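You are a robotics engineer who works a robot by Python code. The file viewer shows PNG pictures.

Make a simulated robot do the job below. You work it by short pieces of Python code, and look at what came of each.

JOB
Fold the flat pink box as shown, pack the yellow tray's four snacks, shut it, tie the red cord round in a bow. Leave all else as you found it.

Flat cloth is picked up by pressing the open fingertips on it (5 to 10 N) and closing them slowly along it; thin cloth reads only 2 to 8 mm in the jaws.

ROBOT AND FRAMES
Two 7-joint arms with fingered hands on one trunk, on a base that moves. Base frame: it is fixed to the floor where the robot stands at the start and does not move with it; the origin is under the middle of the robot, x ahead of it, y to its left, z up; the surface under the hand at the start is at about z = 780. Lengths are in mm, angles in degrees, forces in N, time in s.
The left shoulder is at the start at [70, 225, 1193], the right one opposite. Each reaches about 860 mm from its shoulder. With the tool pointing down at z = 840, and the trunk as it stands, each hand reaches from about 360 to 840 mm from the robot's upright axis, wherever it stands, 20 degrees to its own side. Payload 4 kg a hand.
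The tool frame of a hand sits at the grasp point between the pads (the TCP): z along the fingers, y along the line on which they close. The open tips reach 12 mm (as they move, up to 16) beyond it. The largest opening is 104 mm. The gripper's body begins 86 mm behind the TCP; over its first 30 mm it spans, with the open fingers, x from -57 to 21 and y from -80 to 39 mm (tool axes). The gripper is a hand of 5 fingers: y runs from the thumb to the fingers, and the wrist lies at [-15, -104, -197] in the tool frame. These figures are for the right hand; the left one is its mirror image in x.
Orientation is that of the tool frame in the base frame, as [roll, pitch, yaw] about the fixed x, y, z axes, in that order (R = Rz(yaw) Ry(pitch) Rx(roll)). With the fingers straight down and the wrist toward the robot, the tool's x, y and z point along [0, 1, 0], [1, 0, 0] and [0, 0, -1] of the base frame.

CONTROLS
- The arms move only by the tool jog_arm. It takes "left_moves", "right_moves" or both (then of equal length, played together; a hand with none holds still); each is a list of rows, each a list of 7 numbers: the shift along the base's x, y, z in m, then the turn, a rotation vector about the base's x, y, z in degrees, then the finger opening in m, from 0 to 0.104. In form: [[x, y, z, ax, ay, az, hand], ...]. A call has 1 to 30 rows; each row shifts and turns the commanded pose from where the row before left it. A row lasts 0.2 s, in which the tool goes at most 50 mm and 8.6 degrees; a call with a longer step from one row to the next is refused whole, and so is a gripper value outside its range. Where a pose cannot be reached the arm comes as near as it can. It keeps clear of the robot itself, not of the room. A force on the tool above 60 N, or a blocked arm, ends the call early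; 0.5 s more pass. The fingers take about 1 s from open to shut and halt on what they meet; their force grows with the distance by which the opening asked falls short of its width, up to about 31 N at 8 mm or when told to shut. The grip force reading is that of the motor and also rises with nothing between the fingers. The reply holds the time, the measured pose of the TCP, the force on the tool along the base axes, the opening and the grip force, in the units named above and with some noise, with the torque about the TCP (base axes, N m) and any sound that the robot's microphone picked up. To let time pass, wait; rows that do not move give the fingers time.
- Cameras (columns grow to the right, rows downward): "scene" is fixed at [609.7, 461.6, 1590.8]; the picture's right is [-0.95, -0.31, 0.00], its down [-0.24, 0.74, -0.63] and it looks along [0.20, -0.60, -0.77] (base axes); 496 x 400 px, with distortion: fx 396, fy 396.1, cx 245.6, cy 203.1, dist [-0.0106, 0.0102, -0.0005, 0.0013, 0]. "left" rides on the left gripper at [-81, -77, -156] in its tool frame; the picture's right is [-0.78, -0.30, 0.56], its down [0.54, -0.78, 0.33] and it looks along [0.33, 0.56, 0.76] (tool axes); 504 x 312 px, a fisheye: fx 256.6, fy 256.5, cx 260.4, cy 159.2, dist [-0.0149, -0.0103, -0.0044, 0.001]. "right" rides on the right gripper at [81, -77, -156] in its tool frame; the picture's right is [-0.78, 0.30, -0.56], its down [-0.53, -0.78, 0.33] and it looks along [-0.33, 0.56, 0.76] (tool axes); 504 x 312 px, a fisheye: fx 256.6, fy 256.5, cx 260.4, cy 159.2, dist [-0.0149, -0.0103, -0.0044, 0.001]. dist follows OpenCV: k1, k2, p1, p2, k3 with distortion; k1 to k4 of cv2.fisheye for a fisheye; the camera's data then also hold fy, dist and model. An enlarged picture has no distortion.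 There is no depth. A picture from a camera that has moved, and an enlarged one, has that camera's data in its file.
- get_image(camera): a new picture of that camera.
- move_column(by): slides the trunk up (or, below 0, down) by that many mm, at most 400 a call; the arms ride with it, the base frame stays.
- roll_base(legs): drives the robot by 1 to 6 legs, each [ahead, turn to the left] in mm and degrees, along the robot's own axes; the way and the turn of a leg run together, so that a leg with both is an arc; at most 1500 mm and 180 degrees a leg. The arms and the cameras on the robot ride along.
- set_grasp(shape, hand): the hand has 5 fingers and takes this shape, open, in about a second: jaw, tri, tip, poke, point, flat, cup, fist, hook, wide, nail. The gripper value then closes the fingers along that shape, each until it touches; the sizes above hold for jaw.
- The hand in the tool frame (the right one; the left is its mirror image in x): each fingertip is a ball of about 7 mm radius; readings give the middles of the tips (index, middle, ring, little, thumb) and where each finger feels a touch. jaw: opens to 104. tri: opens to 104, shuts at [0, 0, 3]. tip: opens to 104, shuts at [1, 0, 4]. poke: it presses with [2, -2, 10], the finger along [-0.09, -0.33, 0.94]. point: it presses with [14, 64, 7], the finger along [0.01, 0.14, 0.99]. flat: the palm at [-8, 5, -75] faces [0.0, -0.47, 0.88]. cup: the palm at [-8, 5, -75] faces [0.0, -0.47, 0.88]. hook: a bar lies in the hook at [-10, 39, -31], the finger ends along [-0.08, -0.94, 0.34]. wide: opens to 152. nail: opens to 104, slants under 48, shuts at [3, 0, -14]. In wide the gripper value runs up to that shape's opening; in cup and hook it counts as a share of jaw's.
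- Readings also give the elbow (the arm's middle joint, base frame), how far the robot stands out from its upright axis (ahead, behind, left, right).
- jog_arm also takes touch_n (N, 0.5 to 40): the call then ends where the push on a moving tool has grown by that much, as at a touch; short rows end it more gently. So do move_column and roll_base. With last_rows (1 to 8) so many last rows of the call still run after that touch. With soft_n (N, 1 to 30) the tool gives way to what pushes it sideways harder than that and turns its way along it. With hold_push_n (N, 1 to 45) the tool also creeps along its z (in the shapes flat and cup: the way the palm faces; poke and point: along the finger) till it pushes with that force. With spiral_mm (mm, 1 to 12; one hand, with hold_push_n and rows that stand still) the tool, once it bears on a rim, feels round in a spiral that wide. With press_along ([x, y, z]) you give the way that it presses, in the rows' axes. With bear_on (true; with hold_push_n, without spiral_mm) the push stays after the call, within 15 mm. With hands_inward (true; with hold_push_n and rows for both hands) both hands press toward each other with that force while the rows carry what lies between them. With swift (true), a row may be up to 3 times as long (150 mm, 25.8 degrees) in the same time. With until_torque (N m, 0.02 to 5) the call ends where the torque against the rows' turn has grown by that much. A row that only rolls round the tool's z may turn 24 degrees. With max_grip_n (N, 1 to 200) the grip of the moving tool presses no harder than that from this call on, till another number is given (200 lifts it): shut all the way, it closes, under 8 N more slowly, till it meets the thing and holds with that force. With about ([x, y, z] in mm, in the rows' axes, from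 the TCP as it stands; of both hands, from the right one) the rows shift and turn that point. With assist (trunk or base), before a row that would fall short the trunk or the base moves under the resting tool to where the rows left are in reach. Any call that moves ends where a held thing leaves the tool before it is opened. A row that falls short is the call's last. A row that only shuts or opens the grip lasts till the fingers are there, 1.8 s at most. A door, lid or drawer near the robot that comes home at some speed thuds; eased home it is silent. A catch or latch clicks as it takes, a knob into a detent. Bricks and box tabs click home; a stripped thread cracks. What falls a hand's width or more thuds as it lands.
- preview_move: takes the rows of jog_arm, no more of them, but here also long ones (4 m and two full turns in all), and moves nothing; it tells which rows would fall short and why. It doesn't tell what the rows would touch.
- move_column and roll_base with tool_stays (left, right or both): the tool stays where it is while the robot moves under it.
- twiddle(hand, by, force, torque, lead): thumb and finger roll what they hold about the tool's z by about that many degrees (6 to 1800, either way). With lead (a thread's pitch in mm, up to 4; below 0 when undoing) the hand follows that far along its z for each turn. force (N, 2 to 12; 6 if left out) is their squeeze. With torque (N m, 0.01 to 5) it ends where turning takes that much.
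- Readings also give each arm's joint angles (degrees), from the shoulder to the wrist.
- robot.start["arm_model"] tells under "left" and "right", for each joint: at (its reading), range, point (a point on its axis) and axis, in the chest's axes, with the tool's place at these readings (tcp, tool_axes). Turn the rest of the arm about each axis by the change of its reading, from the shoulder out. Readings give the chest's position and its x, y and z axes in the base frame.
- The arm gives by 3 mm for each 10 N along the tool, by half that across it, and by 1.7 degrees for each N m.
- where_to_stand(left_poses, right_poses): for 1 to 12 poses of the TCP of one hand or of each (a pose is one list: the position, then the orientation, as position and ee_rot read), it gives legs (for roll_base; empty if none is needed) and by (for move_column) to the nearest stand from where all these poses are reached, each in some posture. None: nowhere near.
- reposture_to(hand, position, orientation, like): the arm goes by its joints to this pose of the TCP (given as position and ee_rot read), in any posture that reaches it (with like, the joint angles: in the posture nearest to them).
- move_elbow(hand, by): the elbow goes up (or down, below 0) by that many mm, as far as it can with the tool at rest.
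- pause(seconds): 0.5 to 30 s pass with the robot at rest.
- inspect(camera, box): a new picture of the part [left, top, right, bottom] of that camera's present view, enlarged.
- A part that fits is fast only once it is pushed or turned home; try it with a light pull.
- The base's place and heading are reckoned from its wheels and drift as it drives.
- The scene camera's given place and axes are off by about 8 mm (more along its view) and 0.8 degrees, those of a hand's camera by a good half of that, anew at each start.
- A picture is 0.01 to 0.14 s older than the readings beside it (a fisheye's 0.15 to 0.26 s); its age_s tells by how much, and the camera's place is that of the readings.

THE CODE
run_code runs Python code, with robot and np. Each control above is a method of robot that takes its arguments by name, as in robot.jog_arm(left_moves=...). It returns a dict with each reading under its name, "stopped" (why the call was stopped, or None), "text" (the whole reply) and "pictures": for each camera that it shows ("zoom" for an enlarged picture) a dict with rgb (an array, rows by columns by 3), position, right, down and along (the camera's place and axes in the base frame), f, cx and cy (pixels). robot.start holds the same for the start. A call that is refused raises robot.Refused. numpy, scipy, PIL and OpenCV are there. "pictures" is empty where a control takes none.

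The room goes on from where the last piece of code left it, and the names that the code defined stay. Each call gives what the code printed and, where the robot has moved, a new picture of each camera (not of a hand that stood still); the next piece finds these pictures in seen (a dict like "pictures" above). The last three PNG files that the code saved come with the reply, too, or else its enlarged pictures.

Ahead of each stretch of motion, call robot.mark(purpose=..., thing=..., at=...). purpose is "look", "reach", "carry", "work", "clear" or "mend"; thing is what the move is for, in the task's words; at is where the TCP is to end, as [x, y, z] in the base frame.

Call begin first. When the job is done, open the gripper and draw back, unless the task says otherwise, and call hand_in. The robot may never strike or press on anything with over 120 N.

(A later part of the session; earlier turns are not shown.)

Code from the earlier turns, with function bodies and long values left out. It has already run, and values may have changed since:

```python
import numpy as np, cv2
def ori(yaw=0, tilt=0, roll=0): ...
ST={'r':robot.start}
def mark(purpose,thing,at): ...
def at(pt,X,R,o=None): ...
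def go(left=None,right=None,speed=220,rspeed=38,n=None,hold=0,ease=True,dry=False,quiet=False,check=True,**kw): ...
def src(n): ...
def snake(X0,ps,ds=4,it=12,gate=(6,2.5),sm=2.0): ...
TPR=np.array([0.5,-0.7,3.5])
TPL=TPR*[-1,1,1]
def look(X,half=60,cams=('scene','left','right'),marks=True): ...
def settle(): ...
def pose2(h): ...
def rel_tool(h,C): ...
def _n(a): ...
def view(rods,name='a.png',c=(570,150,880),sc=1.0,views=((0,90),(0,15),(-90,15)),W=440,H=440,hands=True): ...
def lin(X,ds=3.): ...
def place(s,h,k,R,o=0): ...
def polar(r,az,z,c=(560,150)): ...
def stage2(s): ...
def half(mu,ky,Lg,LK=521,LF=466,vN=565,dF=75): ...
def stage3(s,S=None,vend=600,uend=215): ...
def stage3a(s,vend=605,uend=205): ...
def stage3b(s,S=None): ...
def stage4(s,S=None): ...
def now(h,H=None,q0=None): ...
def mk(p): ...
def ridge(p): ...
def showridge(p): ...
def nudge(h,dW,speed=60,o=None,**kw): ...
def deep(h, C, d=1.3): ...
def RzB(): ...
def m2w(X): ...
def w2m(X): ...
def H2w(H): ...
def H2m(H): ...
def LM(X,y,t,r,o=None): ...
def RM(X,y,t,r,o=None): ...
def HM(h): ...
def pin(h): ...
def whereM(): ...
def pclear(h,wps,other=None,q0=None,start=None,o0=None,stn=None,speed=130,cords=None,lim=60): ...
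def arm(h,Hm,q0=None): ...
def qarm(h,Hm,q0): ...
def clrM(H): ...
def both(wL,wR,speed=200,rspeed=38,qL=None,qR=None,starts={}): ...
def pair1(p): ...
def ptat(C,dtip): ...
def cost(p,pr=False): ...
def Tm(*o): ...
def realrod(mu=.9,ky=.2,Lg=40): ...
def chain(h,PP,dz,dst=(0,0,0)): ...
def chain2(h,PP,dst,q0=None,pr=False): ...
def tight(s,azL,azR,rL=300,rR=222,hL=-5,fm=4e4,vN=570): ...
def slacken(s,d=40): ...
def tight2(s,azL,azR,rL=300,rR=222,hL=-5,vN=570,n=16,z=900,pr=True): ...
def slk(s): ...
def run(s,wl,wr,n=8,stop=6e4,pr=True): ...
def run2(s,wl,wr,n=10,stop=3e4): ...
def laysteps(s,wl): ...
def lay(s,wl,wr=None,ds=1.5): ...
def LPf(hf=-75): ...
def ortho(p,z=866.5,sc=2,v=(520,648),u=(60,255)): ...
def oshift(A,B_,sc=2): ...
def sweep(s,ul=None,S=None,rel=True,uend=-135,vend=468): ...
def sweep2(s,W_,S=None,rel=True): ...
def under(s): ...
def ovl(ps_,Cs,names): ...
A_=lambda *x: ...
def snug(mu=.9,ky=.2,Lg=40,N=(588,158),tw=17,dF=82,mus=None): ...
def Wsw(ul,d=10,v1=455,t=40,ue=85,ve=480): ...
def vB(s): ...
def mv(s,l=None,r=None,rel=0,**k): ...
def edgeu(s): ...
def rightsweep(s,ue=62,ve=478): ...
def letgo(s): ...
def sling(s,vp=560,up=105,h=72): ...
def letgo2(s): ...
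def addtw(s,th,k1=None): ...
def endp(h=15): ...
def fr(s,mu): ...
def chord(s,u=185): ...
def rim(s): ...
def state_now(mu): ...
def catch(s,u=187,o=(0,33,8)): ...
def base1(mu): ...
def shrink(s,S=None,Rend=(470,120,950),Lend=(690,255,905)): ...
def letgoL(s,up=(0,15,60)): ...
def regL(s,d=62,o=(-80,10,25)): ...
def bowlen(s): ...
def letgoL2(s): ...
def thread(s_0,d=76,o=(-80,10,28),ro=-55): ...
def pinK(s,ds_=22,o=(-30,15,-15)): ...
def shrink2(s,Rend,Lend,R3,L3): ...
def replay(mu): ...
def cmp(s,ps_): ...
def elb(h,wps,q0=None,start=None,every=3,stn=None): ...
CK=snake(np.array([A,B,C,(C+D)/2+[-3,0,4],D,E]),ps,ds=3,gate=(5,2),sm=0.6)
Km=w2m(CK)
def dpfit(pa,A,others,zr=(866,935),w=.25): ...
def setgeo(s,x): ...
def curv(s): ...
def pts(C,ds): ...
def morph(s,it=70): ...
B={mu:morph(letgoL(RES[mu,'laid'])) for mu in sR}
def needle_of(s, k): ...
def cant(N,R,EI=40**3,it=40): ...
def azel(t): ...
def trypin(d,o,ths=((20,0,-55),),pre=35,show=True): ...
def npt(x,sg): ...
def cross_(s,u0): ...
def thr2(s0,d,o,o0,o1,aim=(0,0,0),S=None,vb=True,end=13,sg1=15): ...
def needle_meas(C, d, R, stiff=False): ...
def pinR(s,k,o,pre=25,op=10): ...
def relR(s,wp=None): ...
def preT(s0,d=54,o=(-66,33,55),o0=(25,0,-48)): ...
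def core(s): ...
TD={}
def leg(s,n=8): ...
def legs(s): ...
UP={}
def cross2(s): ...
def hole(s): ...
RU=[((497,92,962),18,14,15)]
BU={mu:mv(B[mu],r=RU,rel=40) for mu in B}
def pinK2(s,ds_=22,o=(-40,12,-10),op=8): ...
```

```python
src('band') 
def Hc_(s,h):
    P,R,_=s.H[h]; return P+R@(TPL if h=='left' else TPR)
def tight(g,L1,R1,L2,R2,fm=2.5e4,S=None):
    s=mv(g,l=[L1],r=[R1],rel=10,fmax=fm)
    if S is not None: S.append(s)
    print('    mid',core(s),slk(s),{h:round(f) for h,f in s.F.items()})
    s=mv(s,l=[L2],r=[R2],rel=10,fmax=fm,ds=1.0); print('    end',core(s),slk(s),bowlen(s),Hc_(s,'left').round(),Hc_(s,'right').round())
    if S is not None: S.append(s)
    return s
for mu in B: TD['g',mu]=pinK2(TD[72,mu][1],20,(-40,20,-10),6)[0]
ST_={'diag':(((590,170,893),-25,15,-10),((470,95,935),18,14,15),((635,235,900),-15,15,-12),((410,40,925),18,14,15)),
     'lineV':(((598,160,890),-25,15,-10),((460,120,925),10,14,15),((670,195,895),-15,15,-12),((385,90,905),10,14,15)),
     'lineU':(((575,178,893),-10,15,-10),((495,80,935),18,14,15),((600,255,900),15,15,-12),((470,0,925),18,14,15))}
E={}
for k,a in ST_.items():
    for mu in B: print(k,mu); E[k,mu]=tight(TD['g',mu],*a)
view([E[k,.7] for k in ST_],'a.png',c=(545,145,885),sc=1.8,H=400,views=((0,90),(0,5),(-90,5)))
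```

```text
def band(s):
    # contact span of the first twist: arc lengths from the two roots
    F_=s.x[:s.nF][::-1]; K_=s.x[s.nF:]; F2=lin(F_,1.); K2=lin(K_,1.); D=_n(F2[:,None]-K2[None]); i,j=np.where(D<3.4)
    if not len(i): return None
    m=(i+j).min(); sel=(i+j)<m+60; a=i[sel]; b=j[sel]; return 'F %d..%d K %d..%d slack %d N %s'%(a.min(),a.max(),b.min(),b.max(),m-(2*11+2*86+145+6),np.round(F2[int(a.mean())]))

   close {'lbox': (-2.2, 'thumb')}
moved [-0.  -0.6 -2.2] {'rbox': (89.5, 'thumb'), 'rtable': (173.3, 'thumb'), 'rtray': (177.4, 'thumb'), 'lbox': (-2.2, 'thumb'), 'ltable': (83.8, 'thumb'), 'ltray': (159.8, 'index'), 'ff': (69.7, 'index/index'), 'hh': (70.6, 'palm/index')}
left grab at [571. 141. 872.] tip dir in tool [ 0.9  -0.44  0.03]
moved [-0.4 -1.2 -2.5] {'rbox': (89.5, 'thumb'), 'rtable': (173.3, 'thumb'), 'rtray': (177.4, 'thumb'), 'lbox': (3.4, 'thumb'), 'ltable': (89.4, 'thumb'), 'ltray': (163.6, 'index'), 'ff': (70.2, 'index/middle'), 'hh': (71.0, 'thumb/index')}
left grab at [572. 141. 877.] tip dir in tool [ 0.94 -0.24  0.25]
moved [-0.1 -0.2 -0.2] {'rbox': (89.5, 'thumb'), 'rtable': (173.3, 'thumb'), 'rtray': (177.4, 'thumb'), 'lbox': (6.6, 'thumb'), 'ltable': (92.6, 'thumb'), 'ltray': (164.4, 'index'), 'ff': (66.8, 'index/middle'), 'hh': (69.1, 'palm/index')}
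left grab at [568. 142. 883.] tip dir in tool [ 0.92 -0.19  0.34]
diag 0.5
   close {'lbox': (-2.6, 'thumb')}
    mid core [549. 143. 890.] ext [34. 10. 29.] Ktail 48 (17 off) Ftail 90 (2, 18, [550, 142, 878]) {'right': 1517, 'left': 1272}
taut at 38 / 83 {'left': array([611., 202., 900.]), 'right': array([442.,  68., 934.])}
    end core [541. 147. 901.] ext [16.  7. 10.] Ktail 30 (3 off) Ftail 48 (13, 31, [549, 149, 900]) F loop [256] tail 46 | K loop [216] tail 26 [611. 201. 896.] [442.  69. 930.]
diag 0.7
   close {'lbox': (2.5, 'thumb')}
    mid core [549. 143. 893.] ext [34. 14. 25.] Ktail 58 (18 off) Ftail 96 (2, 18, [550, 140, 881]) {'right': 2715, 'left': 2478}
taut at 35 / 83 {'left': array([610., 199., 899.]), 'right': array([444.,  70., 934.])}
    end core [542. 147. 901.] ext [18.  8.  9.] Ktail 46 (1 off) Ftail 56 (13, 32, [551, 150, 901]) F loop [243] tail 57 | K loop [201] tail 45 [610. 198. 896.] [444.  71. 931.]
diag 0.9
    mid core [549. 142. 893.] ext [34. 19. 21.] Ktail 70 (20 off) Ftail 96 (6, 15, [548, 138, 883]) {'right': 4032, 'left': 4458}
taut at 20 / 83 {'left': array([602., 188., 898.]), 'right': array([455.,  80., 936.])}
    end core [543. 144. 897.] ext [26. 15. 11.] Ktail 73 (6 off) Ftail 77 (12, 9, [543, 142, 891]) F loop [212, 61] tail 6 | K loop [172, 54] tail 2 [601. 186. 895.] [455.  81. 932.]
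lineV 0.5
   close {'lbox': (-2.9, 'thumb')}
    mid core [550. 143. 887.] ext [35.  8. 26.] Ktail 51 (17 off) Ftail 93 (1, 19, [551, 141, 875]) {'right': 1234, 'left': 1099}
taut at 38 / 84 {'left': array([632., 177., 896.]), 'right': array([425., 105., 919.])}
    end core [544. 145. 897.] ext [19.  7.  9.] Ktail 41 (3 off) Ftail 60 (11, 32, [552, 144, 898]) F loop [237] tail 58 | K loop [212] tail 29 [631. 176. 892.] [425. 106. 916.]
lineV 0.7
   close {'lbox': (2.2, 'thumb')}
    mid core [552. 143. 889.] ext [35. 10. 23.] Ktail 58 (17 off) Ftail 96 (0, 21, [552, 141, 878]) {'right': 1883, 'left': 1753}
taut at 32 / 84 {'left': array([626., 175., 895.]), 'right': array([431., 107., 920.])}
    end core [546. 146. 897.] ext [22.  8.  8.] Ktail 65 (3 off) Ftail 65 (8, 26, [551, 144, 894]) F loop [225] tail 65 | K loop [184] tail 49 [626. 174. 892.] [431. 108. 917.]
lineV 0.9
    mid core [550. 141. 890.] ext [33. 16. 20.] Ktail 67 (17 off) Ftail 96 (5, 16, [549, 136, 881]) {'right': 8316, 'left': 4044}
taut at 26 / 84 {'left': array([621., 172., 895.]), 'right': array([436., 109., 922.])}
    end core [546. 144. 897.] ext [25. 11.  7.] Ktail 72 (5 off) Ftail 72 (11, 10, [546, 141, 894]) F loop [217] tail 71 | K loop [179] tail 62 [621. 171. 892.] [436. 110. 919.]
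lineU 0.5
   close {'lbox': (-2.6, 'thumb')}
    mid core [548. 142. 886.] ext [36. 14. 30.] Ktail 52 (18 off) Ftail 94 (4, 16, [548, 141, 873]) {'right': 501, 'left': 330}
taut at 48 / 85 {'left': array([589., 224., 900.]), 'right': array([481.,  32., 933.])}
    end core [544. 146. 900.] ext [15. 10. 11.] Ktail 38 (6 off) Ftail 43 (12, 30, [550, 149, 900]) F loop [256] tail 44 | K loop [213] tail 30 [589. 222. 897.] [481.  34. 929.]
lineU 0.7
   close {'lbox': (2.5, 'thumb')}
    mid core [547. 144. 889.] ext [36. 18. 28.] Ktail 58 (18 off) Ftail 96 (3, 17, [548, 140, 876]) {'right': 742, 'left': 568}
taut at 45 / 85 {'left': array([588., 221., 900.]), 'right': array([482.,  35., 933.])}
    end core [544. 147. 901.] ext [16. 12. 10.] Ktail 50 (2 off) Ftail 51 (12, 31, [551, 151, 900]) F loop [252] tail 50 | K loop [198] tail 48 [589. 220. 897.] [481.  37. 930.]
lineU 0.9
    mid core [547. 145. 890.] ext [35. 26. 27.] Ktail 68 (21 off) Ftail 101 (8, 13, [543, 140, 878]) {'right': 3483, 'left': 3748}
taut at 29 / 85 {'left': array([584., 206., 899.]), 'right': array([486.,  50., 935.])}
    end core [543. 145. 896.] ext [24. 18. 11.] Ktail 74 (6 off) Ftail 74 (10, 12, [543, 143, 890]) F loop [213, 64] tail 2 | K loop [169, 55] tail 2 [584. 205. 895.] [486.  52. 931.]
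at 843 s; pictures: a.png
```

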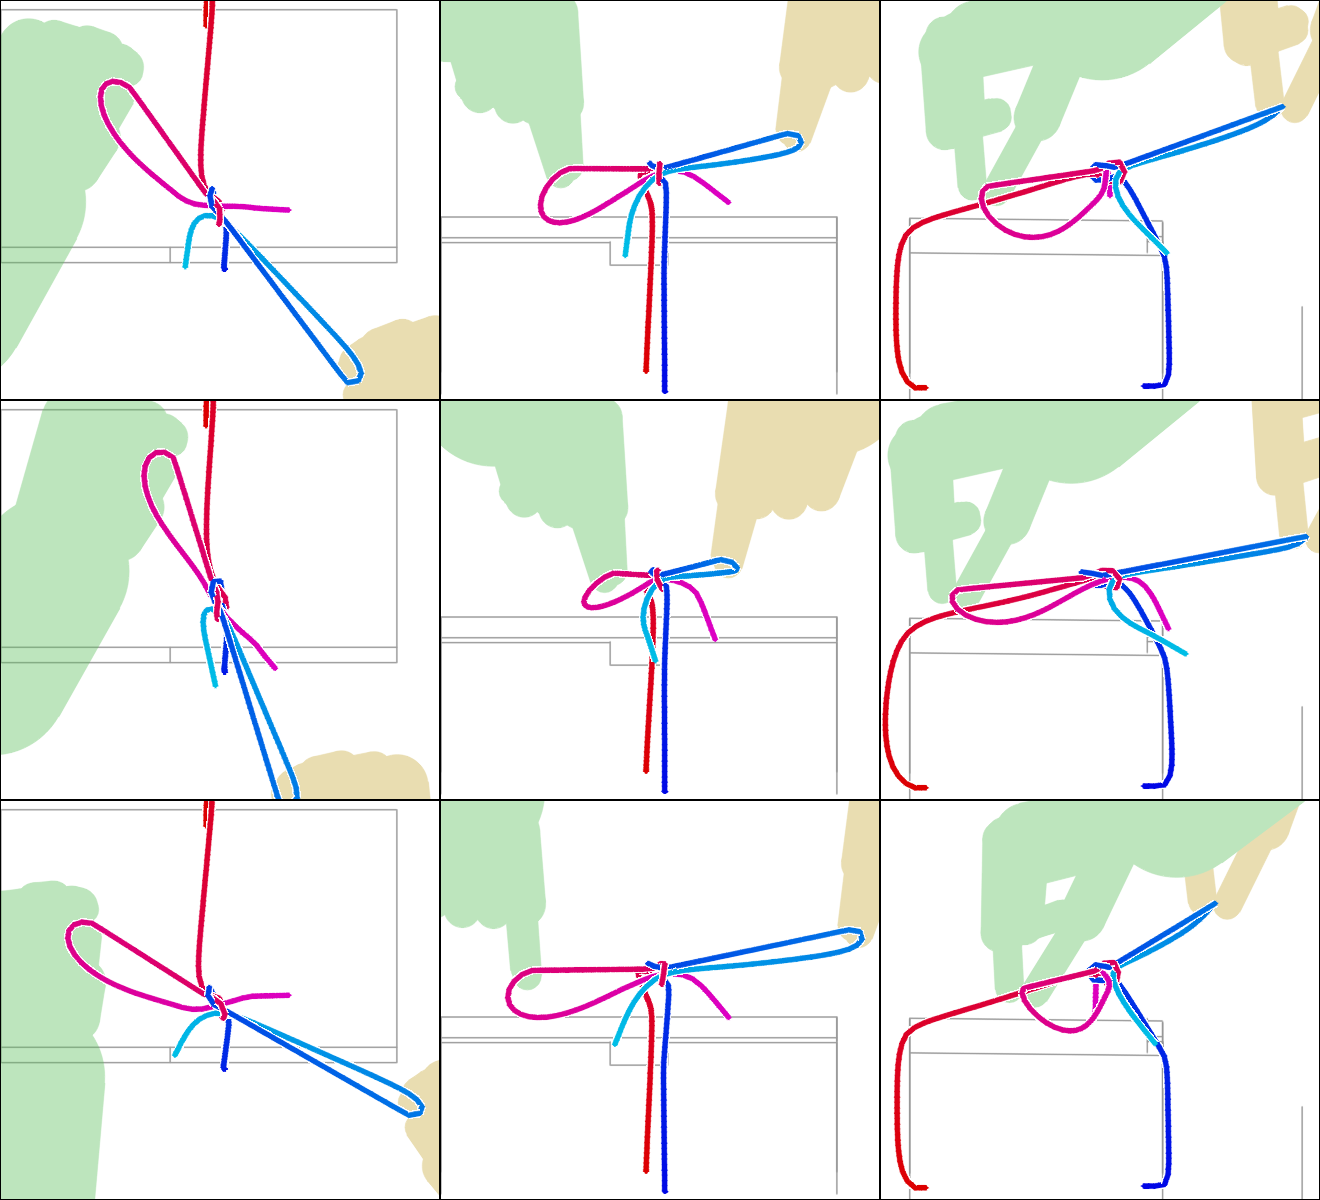

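```python
def girth(s):
    F2=lin(s.x[:s.nF][::-1],1.); K2=lin(s.x[s.nF:],1.); D=_n(F2[:,None]-K2[None]); i,j=np.where(D<3.4); a,b=i.min(),j.min()
    return round(a+b+_n(F2[a]-K2[b])-(2*11+2*86+145))
print([girth(B[mu]) for mu in B],[girth(TD['g',mu]) for mu in B])
ST_={'lowV':(((590,158,880),-30,10,-8),((465,120,895),10,14,15),((680,195,880),-15,10,-8),((385,95,858),10,14,15)),
     'lowD':(((585,162,880),-30,10,-8),((470,100,895),15,14,15),((640,240,880),-15,10,-8),((410,40,858),18,14,15)),
     'lowD2':(((582,158,878),-30,5,-8),((475,100,880),15,14,15),((640,240,876),-15,5,-8),((410,40,835),18,14,15)),
     'lowU':(((575,168,880),-15,10,-8),((490,85,892),18,14,15),((595,260,880),15,10,-8),((470,0,865),18,14,15))}
for k,a in ST_.items():
    for mu in B: print(k,mu); E[k,mu]=tight(TD['g',mu],*a,fm=4e4); print('    girth',girth(E[k,mu]))
view([E[k,.7] for k in ST_],'a.png',c=(545,145,885),sc=1.6,H=330,views=((0,90),(0,5),(-90,5)))
```

```text
[20, 19, 21] [19, 20, 21]
lowV 0.5
   close {'lbox': (-3.2, 'thumb')}
    mid core [547. 139. 882.] ext [41. 15. 26.] Ktail 54 (18 off) Ftail 96 (4, 16, [549, 132, 869]) {'right': 333, 'left': 333}
taut at 53 / 98 {'left': array([640., 179., 883.]), 'right': array([421., 105., 878.])}
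    end core [545. 148. 876.] ext [16.  7.  8.] Ktail 57 (4 off) Ftail 54 (11, 31, [552, 148, 878]) F loop [250] tail 47 | K loop [197] tail 39 [640. 178. 880.] [421. 106. 875.]
    girth 12
lowV 0.7
   close {'lbox': (2.0, 'thumb')}
    mid core [548. 142. 881.] ext [40. 14. 24.] Ktail 62 (19 off) Ftail 101 (3, 17, [548, 136, 869]) {'right': 467, 'left': 613}
taut at 44 / 98 {'left': array([632., 176., 883.]), 'right': array([428., 107., 881.])}
    end core [544. 143. 878.] ext [19. 11.  6.] Ktail 61 (0 off) Ftail 65 (16, 30, [553, 145, 882]) F loop [226] tail 65 | K loop [190] tail 53 [631. 175. 880.] [428. 109. 878.]
    girth 18
lowV 0.9
    mid core [548. 139. 878.] ext [41. 21. 18.] Ktail 69 (21 off) Ftail 105 (6, 15, [548, 131, 869]) {'right': 1269, 'left': 1803}
taut at 32 / 98 {'left': array([621., 171., 883.]), 'right': array([438., 110., 886.])}
    end core [542. 142. 879.] ext [25. 13.  9.] Ktail 77 (3 off) Ftail 78 (14, 6, [542, 139, 875]) F loop [203] tail 78 | K loop [170] tail 65 [620. 170. 880.] [438. 112. 883.]
    girth 19
lowD 0.5
   close {'lbox': (-3.2, 'thumb')}
    mid core [545. 136. 882.] ext [42. 12. 27.] Ktail 52 (17 off) Ftail 95 (5, 15, [547, 132, 869]) {'right': 325, 'left': 269}
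taut at 54 / 96 {'left': array([617., 208., 883.]), 'right': array([436.,  64., 877.])}
    end core [540. 146. 876.] ext [12.  8.  8.] Ktail 55 (4 off) Ftail 51 (18, 23, [546, 146, 880]) F loop [239] tail 49 | K loop [205] tail 30 [617. 207. 880.] [436.  66. 874.]
    girth 16
lowD 0.7
   close {'lbox': (2.0, 'thumb')}
    mid core [547. 141. 882.] ext [39. 12. 26.] Ktail 58 (17 off) Ftail 100 (4, 17, [547, 137, 869]) {'right': 438, 'left': 408}
taut at 41 / 96 {'left': array([610., 197., 883.]), 'right': array([444.,  72., 882.])}
    end core [541. 141. 877.] ext [18. 15.  9.] Ktail 70 (3 off) Ftail 65 (12, 10, [544, 139, 873]) F loop [214] tail 64 | K loop [183] tail 47 [609. 196. 880.] [444.  74. 879.]
    girth 18
lowD 0.9
    mid core [546. 139. 879.] ext [39. 20. 21.] Ktail 63 (20 off) Ftail 102 (7, 14, [545, 133, 868]) {'right': 928, 'left': 1245}
taut at 34 / 96 {'left': array([606., 191., 883.]), 'right': array([448.,  77., 885.])}
    end core [543. 140. 878.] ext [20. 17. 10.] Ktail 78 (5 off) Ftail 72 (13, 8, [544, 137, 874]) F loop [206] tail 72 | K loop [173] tail 61 [605. 190. 880.] [448.  78. 882.]
    girth 20
lowD2 0.5
   close {'lbox': (-3.2, 'thumb')}
    mid core [545. 133. 882.] ext [43. 11. 29.] Ktail 50 (15 off) Ftail 98 (5, 15, [547, 130, 869]) {'right': 227, 'left': 161}
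taut at 57 / 101 {'left': array([616., 206., 880.]), 'right': array([438.,  64., 857.])}
    end core [539. 139. 872.] ext [15. 15.  6.] Ktail 48 (0 off) Ftail 53 (22, 22, [545, 144, 876]) F loop [244] tail 47 | K loop [205] tail 38 [615. 205. 877.] [438.  66. 854.]
    girth 17
lowD2 0.7
   close {'lbox': (1.9, 'thumb')}
    mid core [546. 139. 883.] ext [40.  9. 27.] Ktail 56 (17 off) Ftail 101 (4, 16, [546, 136, 869]) {'right': 135, 'left': 120}
taut at 47 / 101 {'left': array([610., 198., 880.]), 'right': array([444.,  70., 862.])}
    end core [544. 139. 873.] ext [16. 17.  7.] Ktail 74 (3 off) Ftail 62 (12, 18, [547, 138, 871]) F loop [211] tail 62 | K loop [176] tail 53 [610. 197. 877.] [444.  71. 859.]
    girth 18
lowD2 0.9
    mid core [544. 138. 879.] ext [41. 21. 21.] Ktail 62 (20 off) Ftail 107 (7, 14, [545, 132, 868]) {'right': 194, 'left': 505}
taut at 40 / 101 {'left': array([606., 192., 881.]), 'right': array([449.,  74., 865.])}
    end core [543. 137. 873.] ext [18. 19.  7.] Ktail 83 (5 off) Ftail 72 (14, 7, [544, 133, 871]) F loop [191] tail 70 | K loop [169] tail 61 [606. 191. 877.] [449.  76. 862.]
    girth 20
lowU 0.5
   close {'lbox': (-3.2, 'thumb')}
    mid core [546. 133. 882.] ext [41. 11. 31.] Ktail 49 (15 off) Ftail 99 (5, 15, [547, 131, 869]) {'right': 125, 'left': 105}
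taut at 61 / 95 {'left': array([588., 229., 883.]), 'right': array([477.,  28., 878.])}
    end core [542. 142. 876.] ext [15. 12.  9.] Ktail 49 (2 off) Ftail 50 (15, 27, [549, 145, 876]) F loop [217] tail 44 | K loop [203] tail 8 [588. 228. 880.] [477.  30. 874.]
    girth 18
lowU 0.7
   close {'lbox': (2.0, 'thumb')}
    mid core [545. 140. 883.] ext [39. 11. 28.] Ktail 56 (17 off) Ftail 102 (5, 15, [545, 137, 869]) {'right': 130, 'left': 135}
taut at 52 / 95 {'left': array([586., 220., 883.]), 'right': array([479.,  36., 880.])}
    end core [544. 140. 876.] ext [13. 17.  9.] Ktail 73 (4 off) Ftail 60 (13, 22, [550, 141, 876]) F loop [201] tail 58 | K loop [184] tail 30 [586. 219. 880.] [479.  38. 877.]
    girth 17
lowU 0.9
    mid core [543. 141. 880.] ext [38. 24. 22.] Ktail 68 (20 off) Ftail 108 (8, 13, [544, 135, 868]) {'right': 84, 'left': 202}
taut at 42 / 95 {'left': array([584., 211., 883.]), 'right': array([481.,  45., 883.])}
    end core [543. 135. 876.] ext [17. 22. 11.] Ktail 79 (2 off) Ftail 72 (11, 10, [546, 131, 871]) F loop [181] tail 73 | K loop [174] tail 43 [584. 210. 880.] [481.  47. 880.]
    girth 19
at 843 s; pictures: a.png
```

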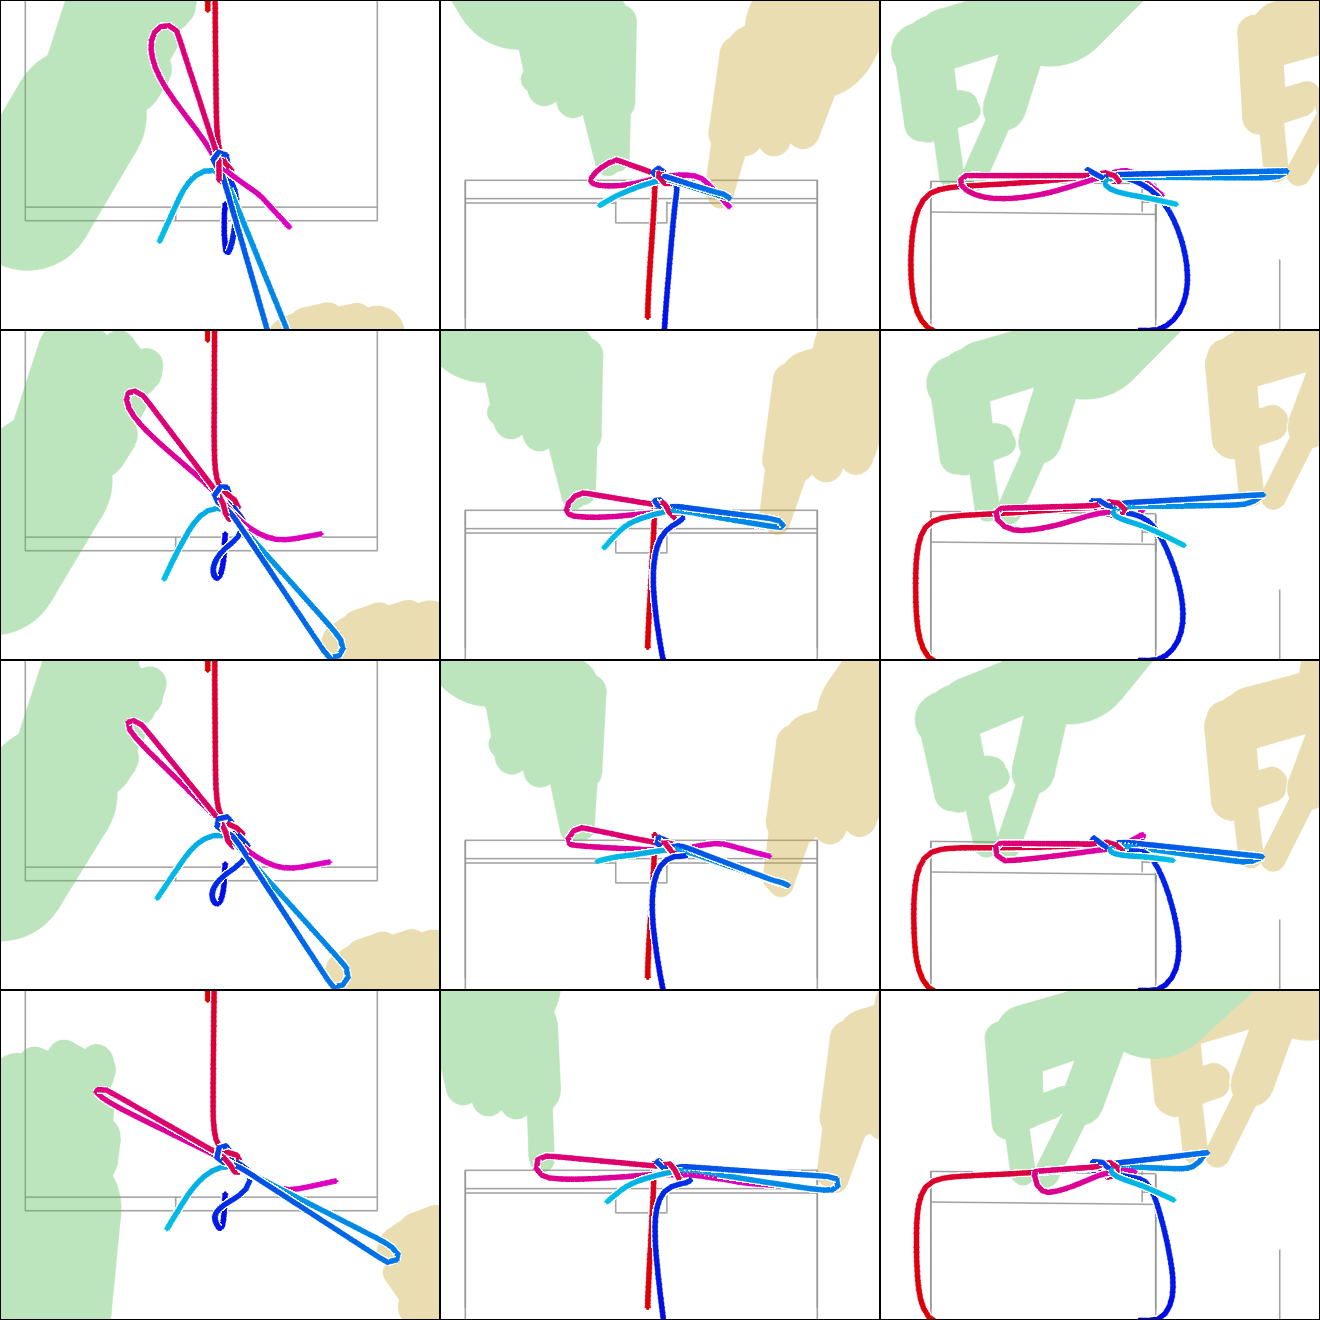

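```python
for o in [(-66,33,52),(-66,33,58),(-62,33,58),(-60,28,58),(-66,33,64)]:
    N=needle_meas(Km,72,ori(*o)); x=cant(N,ori(25,0,-52)); print(o,N['d0'].round(2),'root',azel(x[1]-x[0]),'mid',azel(x[-7]-x[-9]),'tip',azel(x[-1]-x[-4]),x[-1].round())
    X=pts(Km,[72])[0]; R=ori(*o); X1=X-R[:,2]*22
    wl=[LM((436,222,872),-30,25,25,14),LM(X1,*o,12),LM(X,*o,12)]
    print('    ',X1.round(),pclear('left',wl[:2],other=now('right'),lim=70,cords=lin(CK,3))[0],pclear('left',wl,other=now('right'),lim=70))
c=regL(BU[.7],72,(-66,33,62)); x=cant(needle_of(c,c.pin['left'][0]),ori(25,0,-52)); print('model: root',azel(x[1]-x[0]),'mid',azel(x[-7]-x[-9]),'tip',azel(x[-1]-x[-4]),x[-1].round())
```

```text
(-66, 33, 52) [-0.93 -0.36 -0.09] root [25. 58.] mid [ 14. -13.] tip [-27. -21.] [ -3. -63.  -7.]
     [456. 210. 854.] {'door': (41, 'upper'), 'table': (62, 'thumb'), 'box': (46, 'thumb'), 'joint': (53, 'q4/4'), 'cord': (18, 'thumb')} ({'door': (41, 'upper'), 'table': (51, 'thumb'), 'box': (28, 'thumb'), 'joint': (53, 'q4/4')}, array([ 12.,  44., -59., 110., -56.,  -6.,  37.]), array([  45.,  483., 1005.]))
(-66, 33, 58) [-0.93 -0.31 -0.17] root [25. 62.] mid [13. -8.] tip [-28. -19.] [ -4. -63.  -3.]
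     [455. 209. 852.] {'door': (47, 'upper'), 'table': (61, 'thumb'), 'box': (47, 'thumb'), 'joint': (53, 'q4/4'), 'cord': (18, 'thumb')} ({'door': (46, 'upper'), 'table': (52, 'thumb'), 'box': (28, 'thumb'), 'joint': (53, 'q4/4')}, array([  8.,  42., -55., 109., -72.,  -5.,  43.]), array([ 31., 470., 993.]))
(-62, 33, 58) [-0.92 -0.35 -0.17] root [25. 63.] mid [15. -8.] tip [-26. -20.] [ -2. -62.  -3.]
     [455. 208. 852.] {'door': (50, 'upper'), 'table': (61, 'thumb'), 'box': (48, 'thumb'), 'joint': (53, 'q4/4'), 'cord': (18, 'thumb')} ({'door': (50, 'upper'), 'table': (52, 'thumb'), 'box': (29, 'thumb'), 'joint': (53, 'q4/4')}, array([ 12.,  43., -62., 110., -67., -14.,  41.]), array([ 44., 477., 999.]))
(-60, 28, 58) [-0.91 -0.38 -0.14] root [25. 61.] mid [ 20. -10.] tip [-22. -23.] [  3. -62.  -6.]
     [455. 206. 852.] {'door': (53, 'upper'), 'table': (63, 'thumb'), 'box': (47, 'index'), 'joint': (53, 'q4/4'), 'cord': (18, 'thumb')} ({'door': (53, 'upper'), 'table': (52, 'thumb'), 'box': (28, 'index'), 'joint': (53, 'q4/4')}, array([ 16.,  43., -70., 113., -54., -27.,  29.]), array([  62.,  479., 1002.]))
(-66, 33, 64) [-0.93 -0.26 -0.25] root [25. 67.] mid [12. -4.] tip [-28. -16.] [ -5. -62.   2.]
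     [455. 209. 850.] {'door': (51, 'upper'), 'table': (60, 'thumb'), 'box': (47, 'thumb'), 'joint': (53, 'q4/4'), 'cord': (18, 'thumb')} ({'door': (51, 'upper'), 'table': (52, 'thumb'), 'box': (27, 'thumb'), 'joint': (53, 'q4/4')}, array([ 10.,  43., -60., 108., -92., -10.,  59.]), array([ 39., 476., 998.]))
moved [-0.2  0.5  0.3]
left grab at [479. 205. 839.] tip dir in tool [-0.93 -0.2  -0.32]
model: root [25. 71.] mid [ 23. -13.] tip [-18. -24.] [  7. -62.  -5.]
at 843 s; pictures: none, as the robot has not moved
```

```python
o=(-62,30,60); X=pts(Km,[72])[0]; R=ori(*o); X1=X-R[:,2]*22
wl=[LM((436,222,872),-28,25,26,14),LM(X1,*o,12)]
pc_=pclear('left',wl,other=now('right'),lim=70,cords=lin(CK,3)); print(pc_)
assert pc_[0].get('door',(99,))[0]>=40
mark('reach','red cord: left tail',m2w(X))
go(wl,None,speed=80,rspeed=35); settle(); whereM()
ps=look(m2w(X),45,marks=True)
CK=snake(m2w(pts(Km,np.arange(36,112,3.))),ps,ds=3,gate=(5,2),sm=0.6); rel_tool('left',CK)
ovl(ps,[CK],['a.png','b.png','c.png'])
```

```text
({'door': (49, 'upper'), 'table': (62, 'thumb'), 'box': (49, 'index'), 'joint': (53, 'q4/4'), 'cord': (18, 'thumb')}, array([ 14.,  46., -69., 116., -61., -24.,  33.]), array([  47.,  488., 1010.]))
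L [439.1 186.1 852.5] ytr [-47.3  29.6  59.9] F [ 0.1 -0.5 -0.4] w 13.6 g 0.0 el [  49  488 1008] q [ 14  46 -70 116 -61 -24  33]
L pinch(M) [453.8 206.  849.6] ytr [-62.  30.  60.]
R pinch(M) [487.8  95.5 934.4] ytr [18. 14. 15.]
len 75 seen [26 22 20] of 26 rms [0.44 0.29 0.13]
left cord at tool offset [-1.7 -1.6 21.1] s 32 dir [0.93 0.37 0.07] W [ 17.7   4.  -11.1]
at 847 s; pictures: scene, left, a.png, b.png, c.png
```

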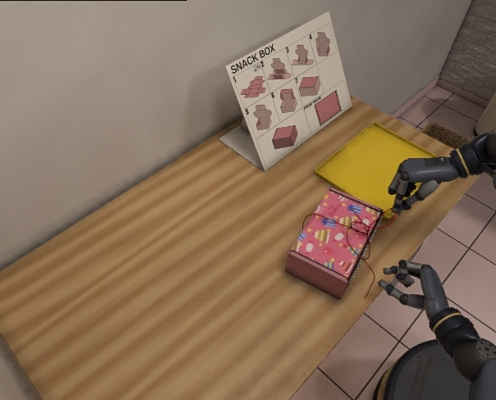

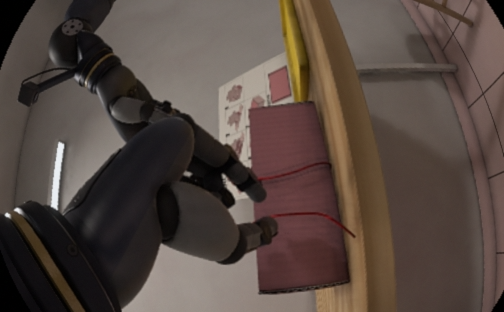

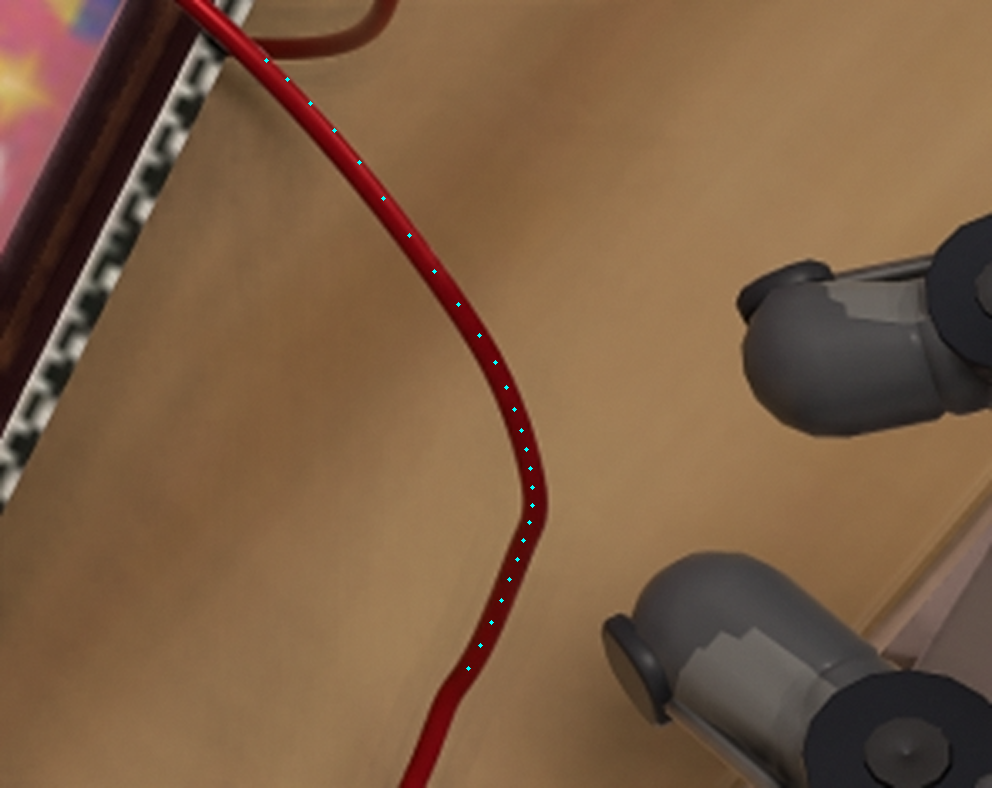

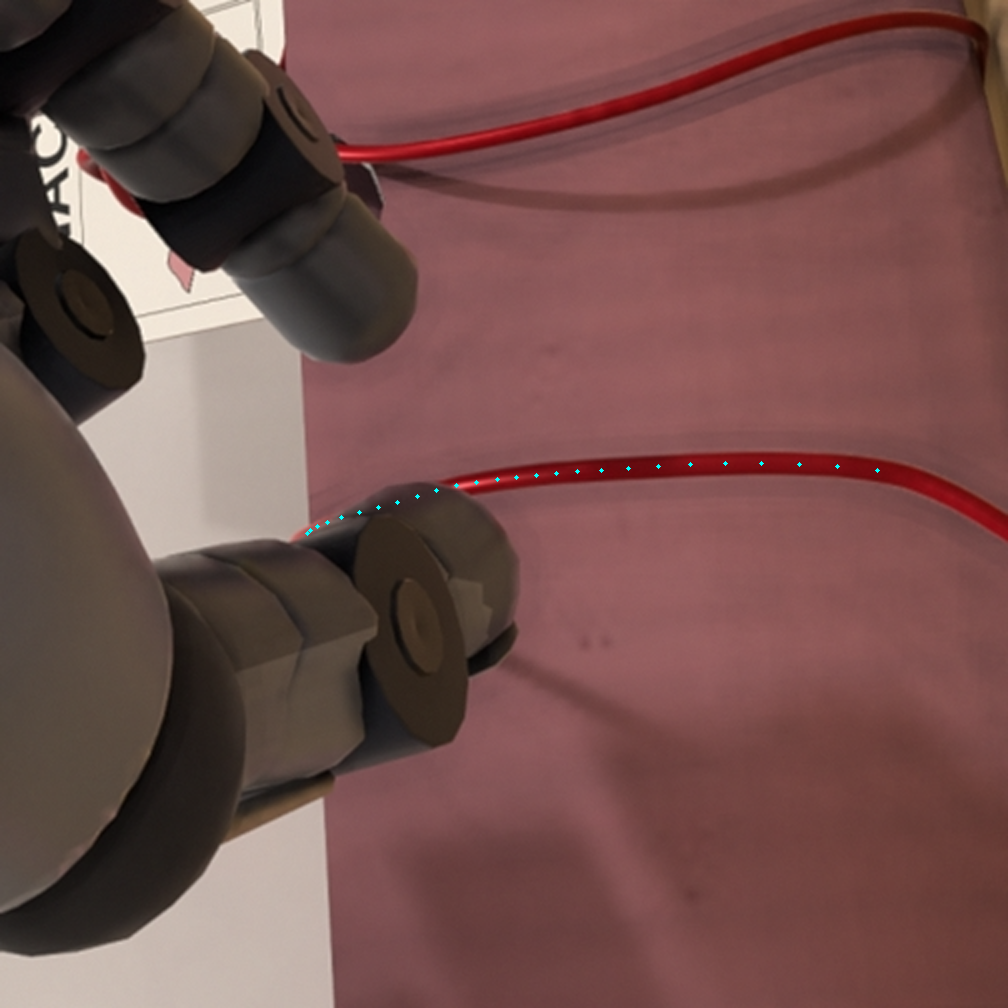

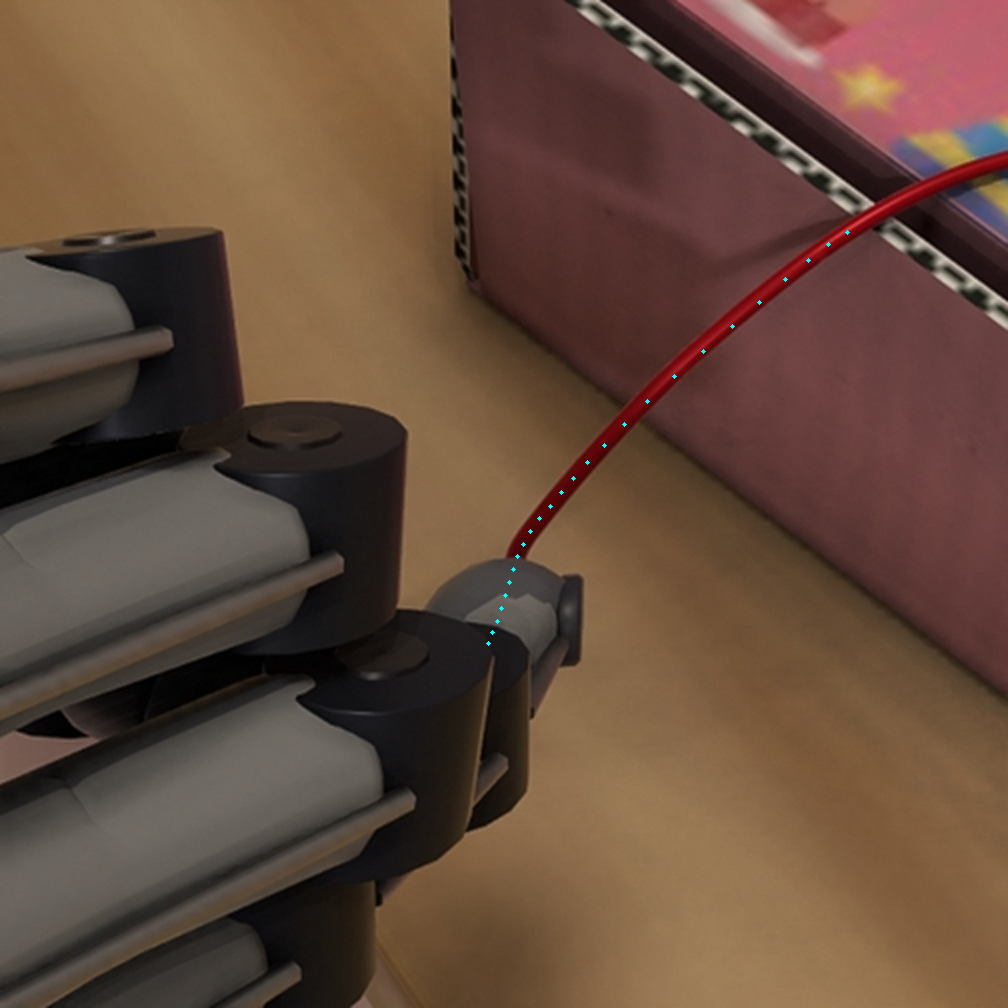

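```python
d=deep('left',CK,1.0); t=pts(CK,[38])[0]-pts(CK,[33])[0]; d=d+t; print(d.round(1))
nudge('left',d,speed=50,o=11); whereM()
ps=look(m2w(X),30,marks=False)
CK2=snake(pts(CK,np.arange(8,66,3.)),ps,ds=3,gate=(3,2),sm=0.6); rel_tool('left',CK2); print(deep('left',CK2,1.0).round(1))
ovl(ps,[CK2],['a.png','b.png','c.png'])
```

```text
left cord at tool offset [-1.7 -1.6 21.1] s 32 dir [0.93 0.37 0.07] W [ 17.7   4.  -11.1]
[21.4  4.  -7.4]
L pinch(M) [475.1 205.7 843.5] ytr [-62.  30.  60.]
R pinch(M) [487.8  95.6 934.4] ytr [18. 14. 15.]
len 61 seen [14 20  9] of 20 rms [0.17 0.13 0.19]
left cord at tool offset [-0.3  1.4  1.3] s 34 dir [0.88 0.4  0.26] W [ 1.4 -1.3 -0.5]
left cord at tool offset [-0.3  1.4  1.3] s 34 dir [0.88 0.4  0.26] W [ 1.4 -1.3 -0.5]
[ 2.2 -1.2 -1.2]
at 849 s; pictures: scene, left, a.png, b.png, c.png
```

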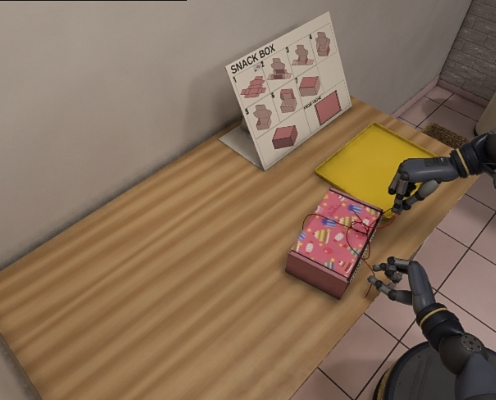

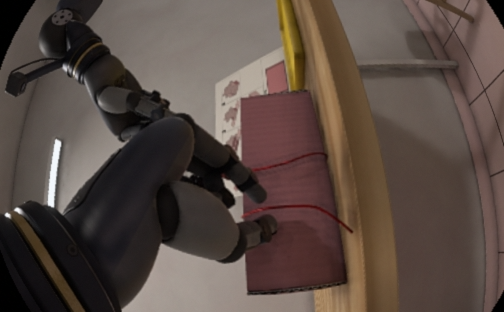

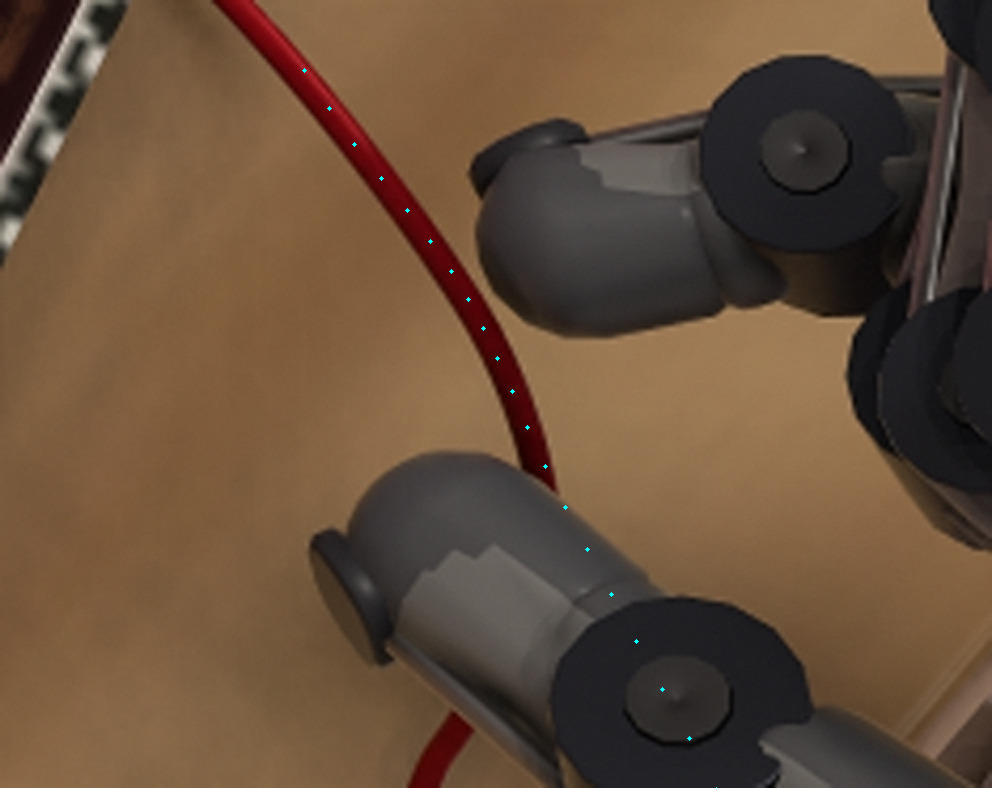

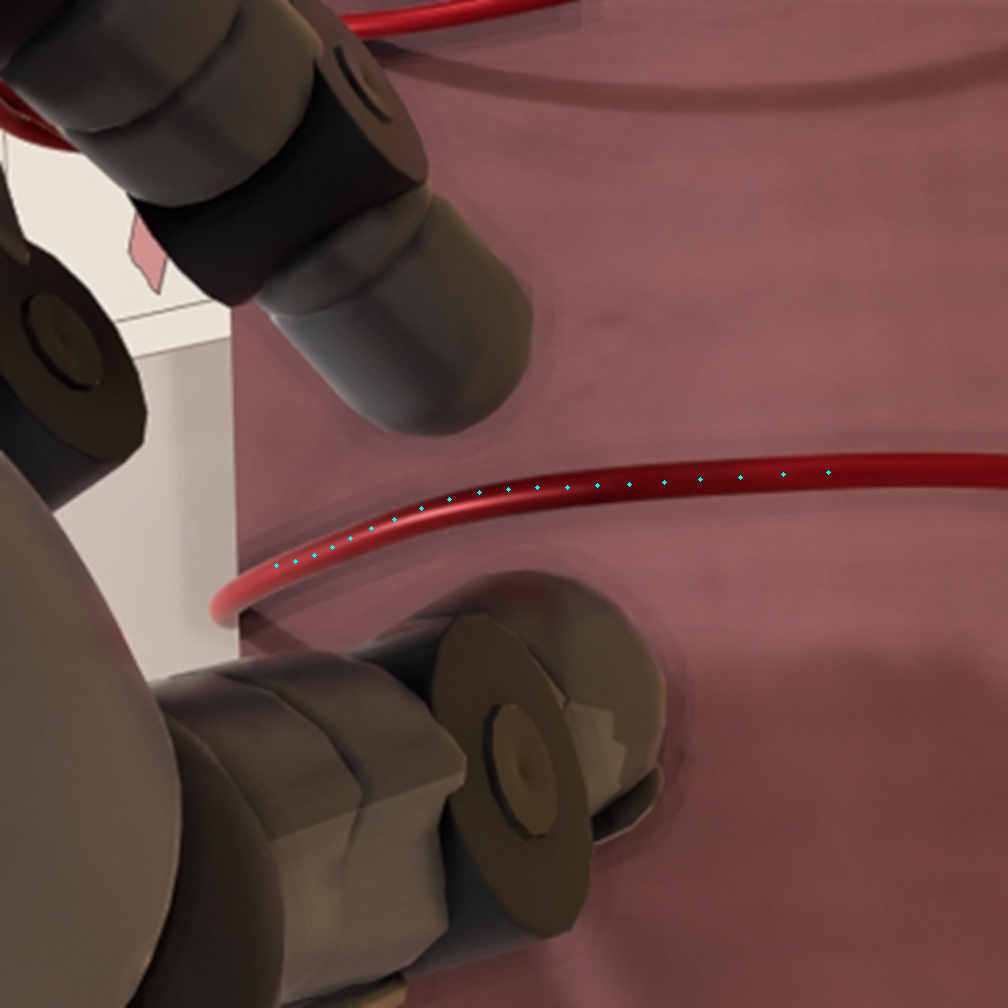

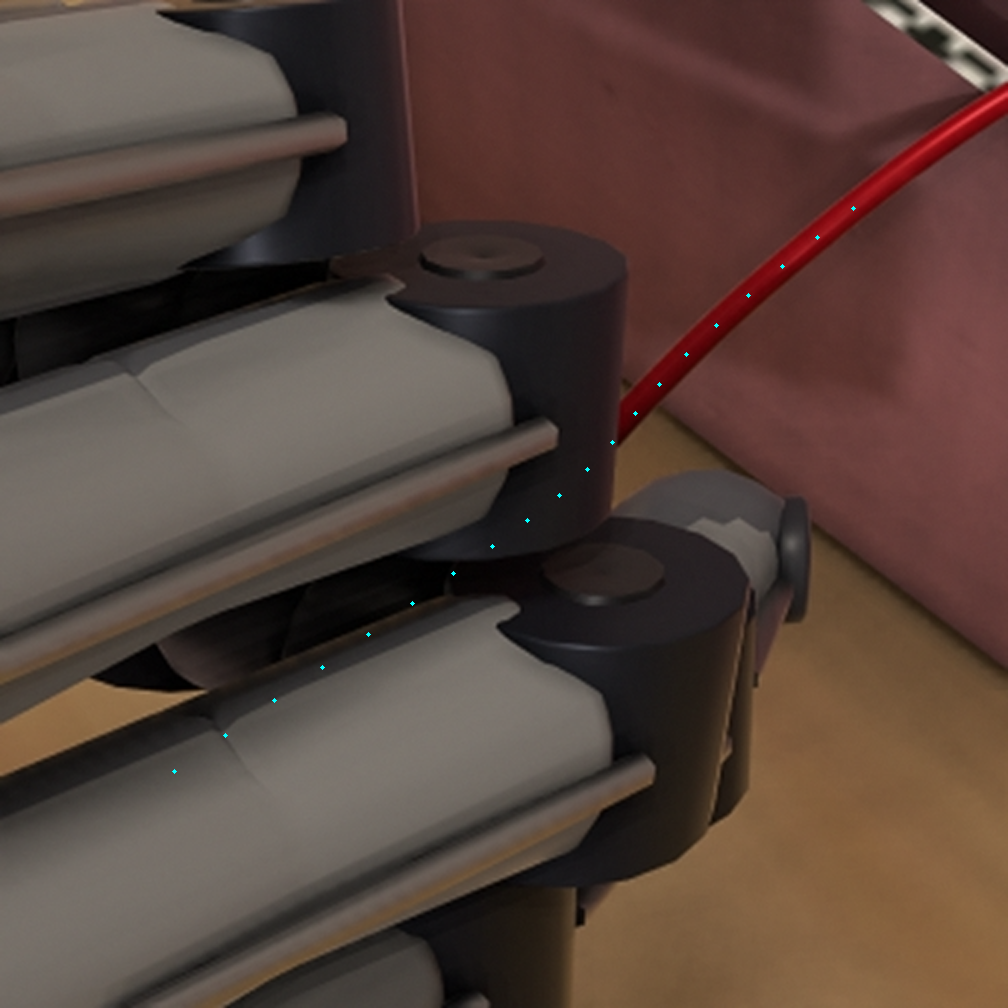

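```python
rel_tool('left',CK); rel_tool('left',m2w(Km)); print(deep('left',CK,1.0).round(1))
P,R=pose2('left'); f=np.array(ST['r']['left_fingertips']); print(f[0],f[4],TPL)
ps=look(m2w(X),22,marks=False)
th=np.linspace(0,2*np.pi,40)
def circ(p,c,r): 
    a=c-p['position']; a/=_n(a); e1=np.cross(a,[0,0,1.]); e1/=_n(e1); e2=np.cross(a,e1); return c+r*(np.cos(th)[:,None]*e1+np.sin(th)[:,None]*e2)
for p in ps[:2]: ovl([p],[CK,circ(p,P+R@f[0],7),circ(p,P+R@f[4],7),np.array([P+R@TPL])],[p['name']])
```

```text
left cord at tool offset [-0.   1.1  0.6] s 38 dir [0.91 0.37 0.19] W [ 0.8 -1.  -0. ]
left cord at tool offset [-0.   0.9  0.8] s 74 dir [0.92 0.33 0.22] W [ 1.  -0.7 -0.1]
left cord at tool offset [-0.   1.1  0.6] s 38 dir [0.91 0.37 0.19] W [ 0.8 -1.  -0. ]
[ 1.6 -0.9 -0.6]
[-0.6 12.4  3.1] [  0.3 -12.8   3. ] [-0.5 -0.7  3.5]
at 849 s; pictures: c.png, a.png, b.png
```

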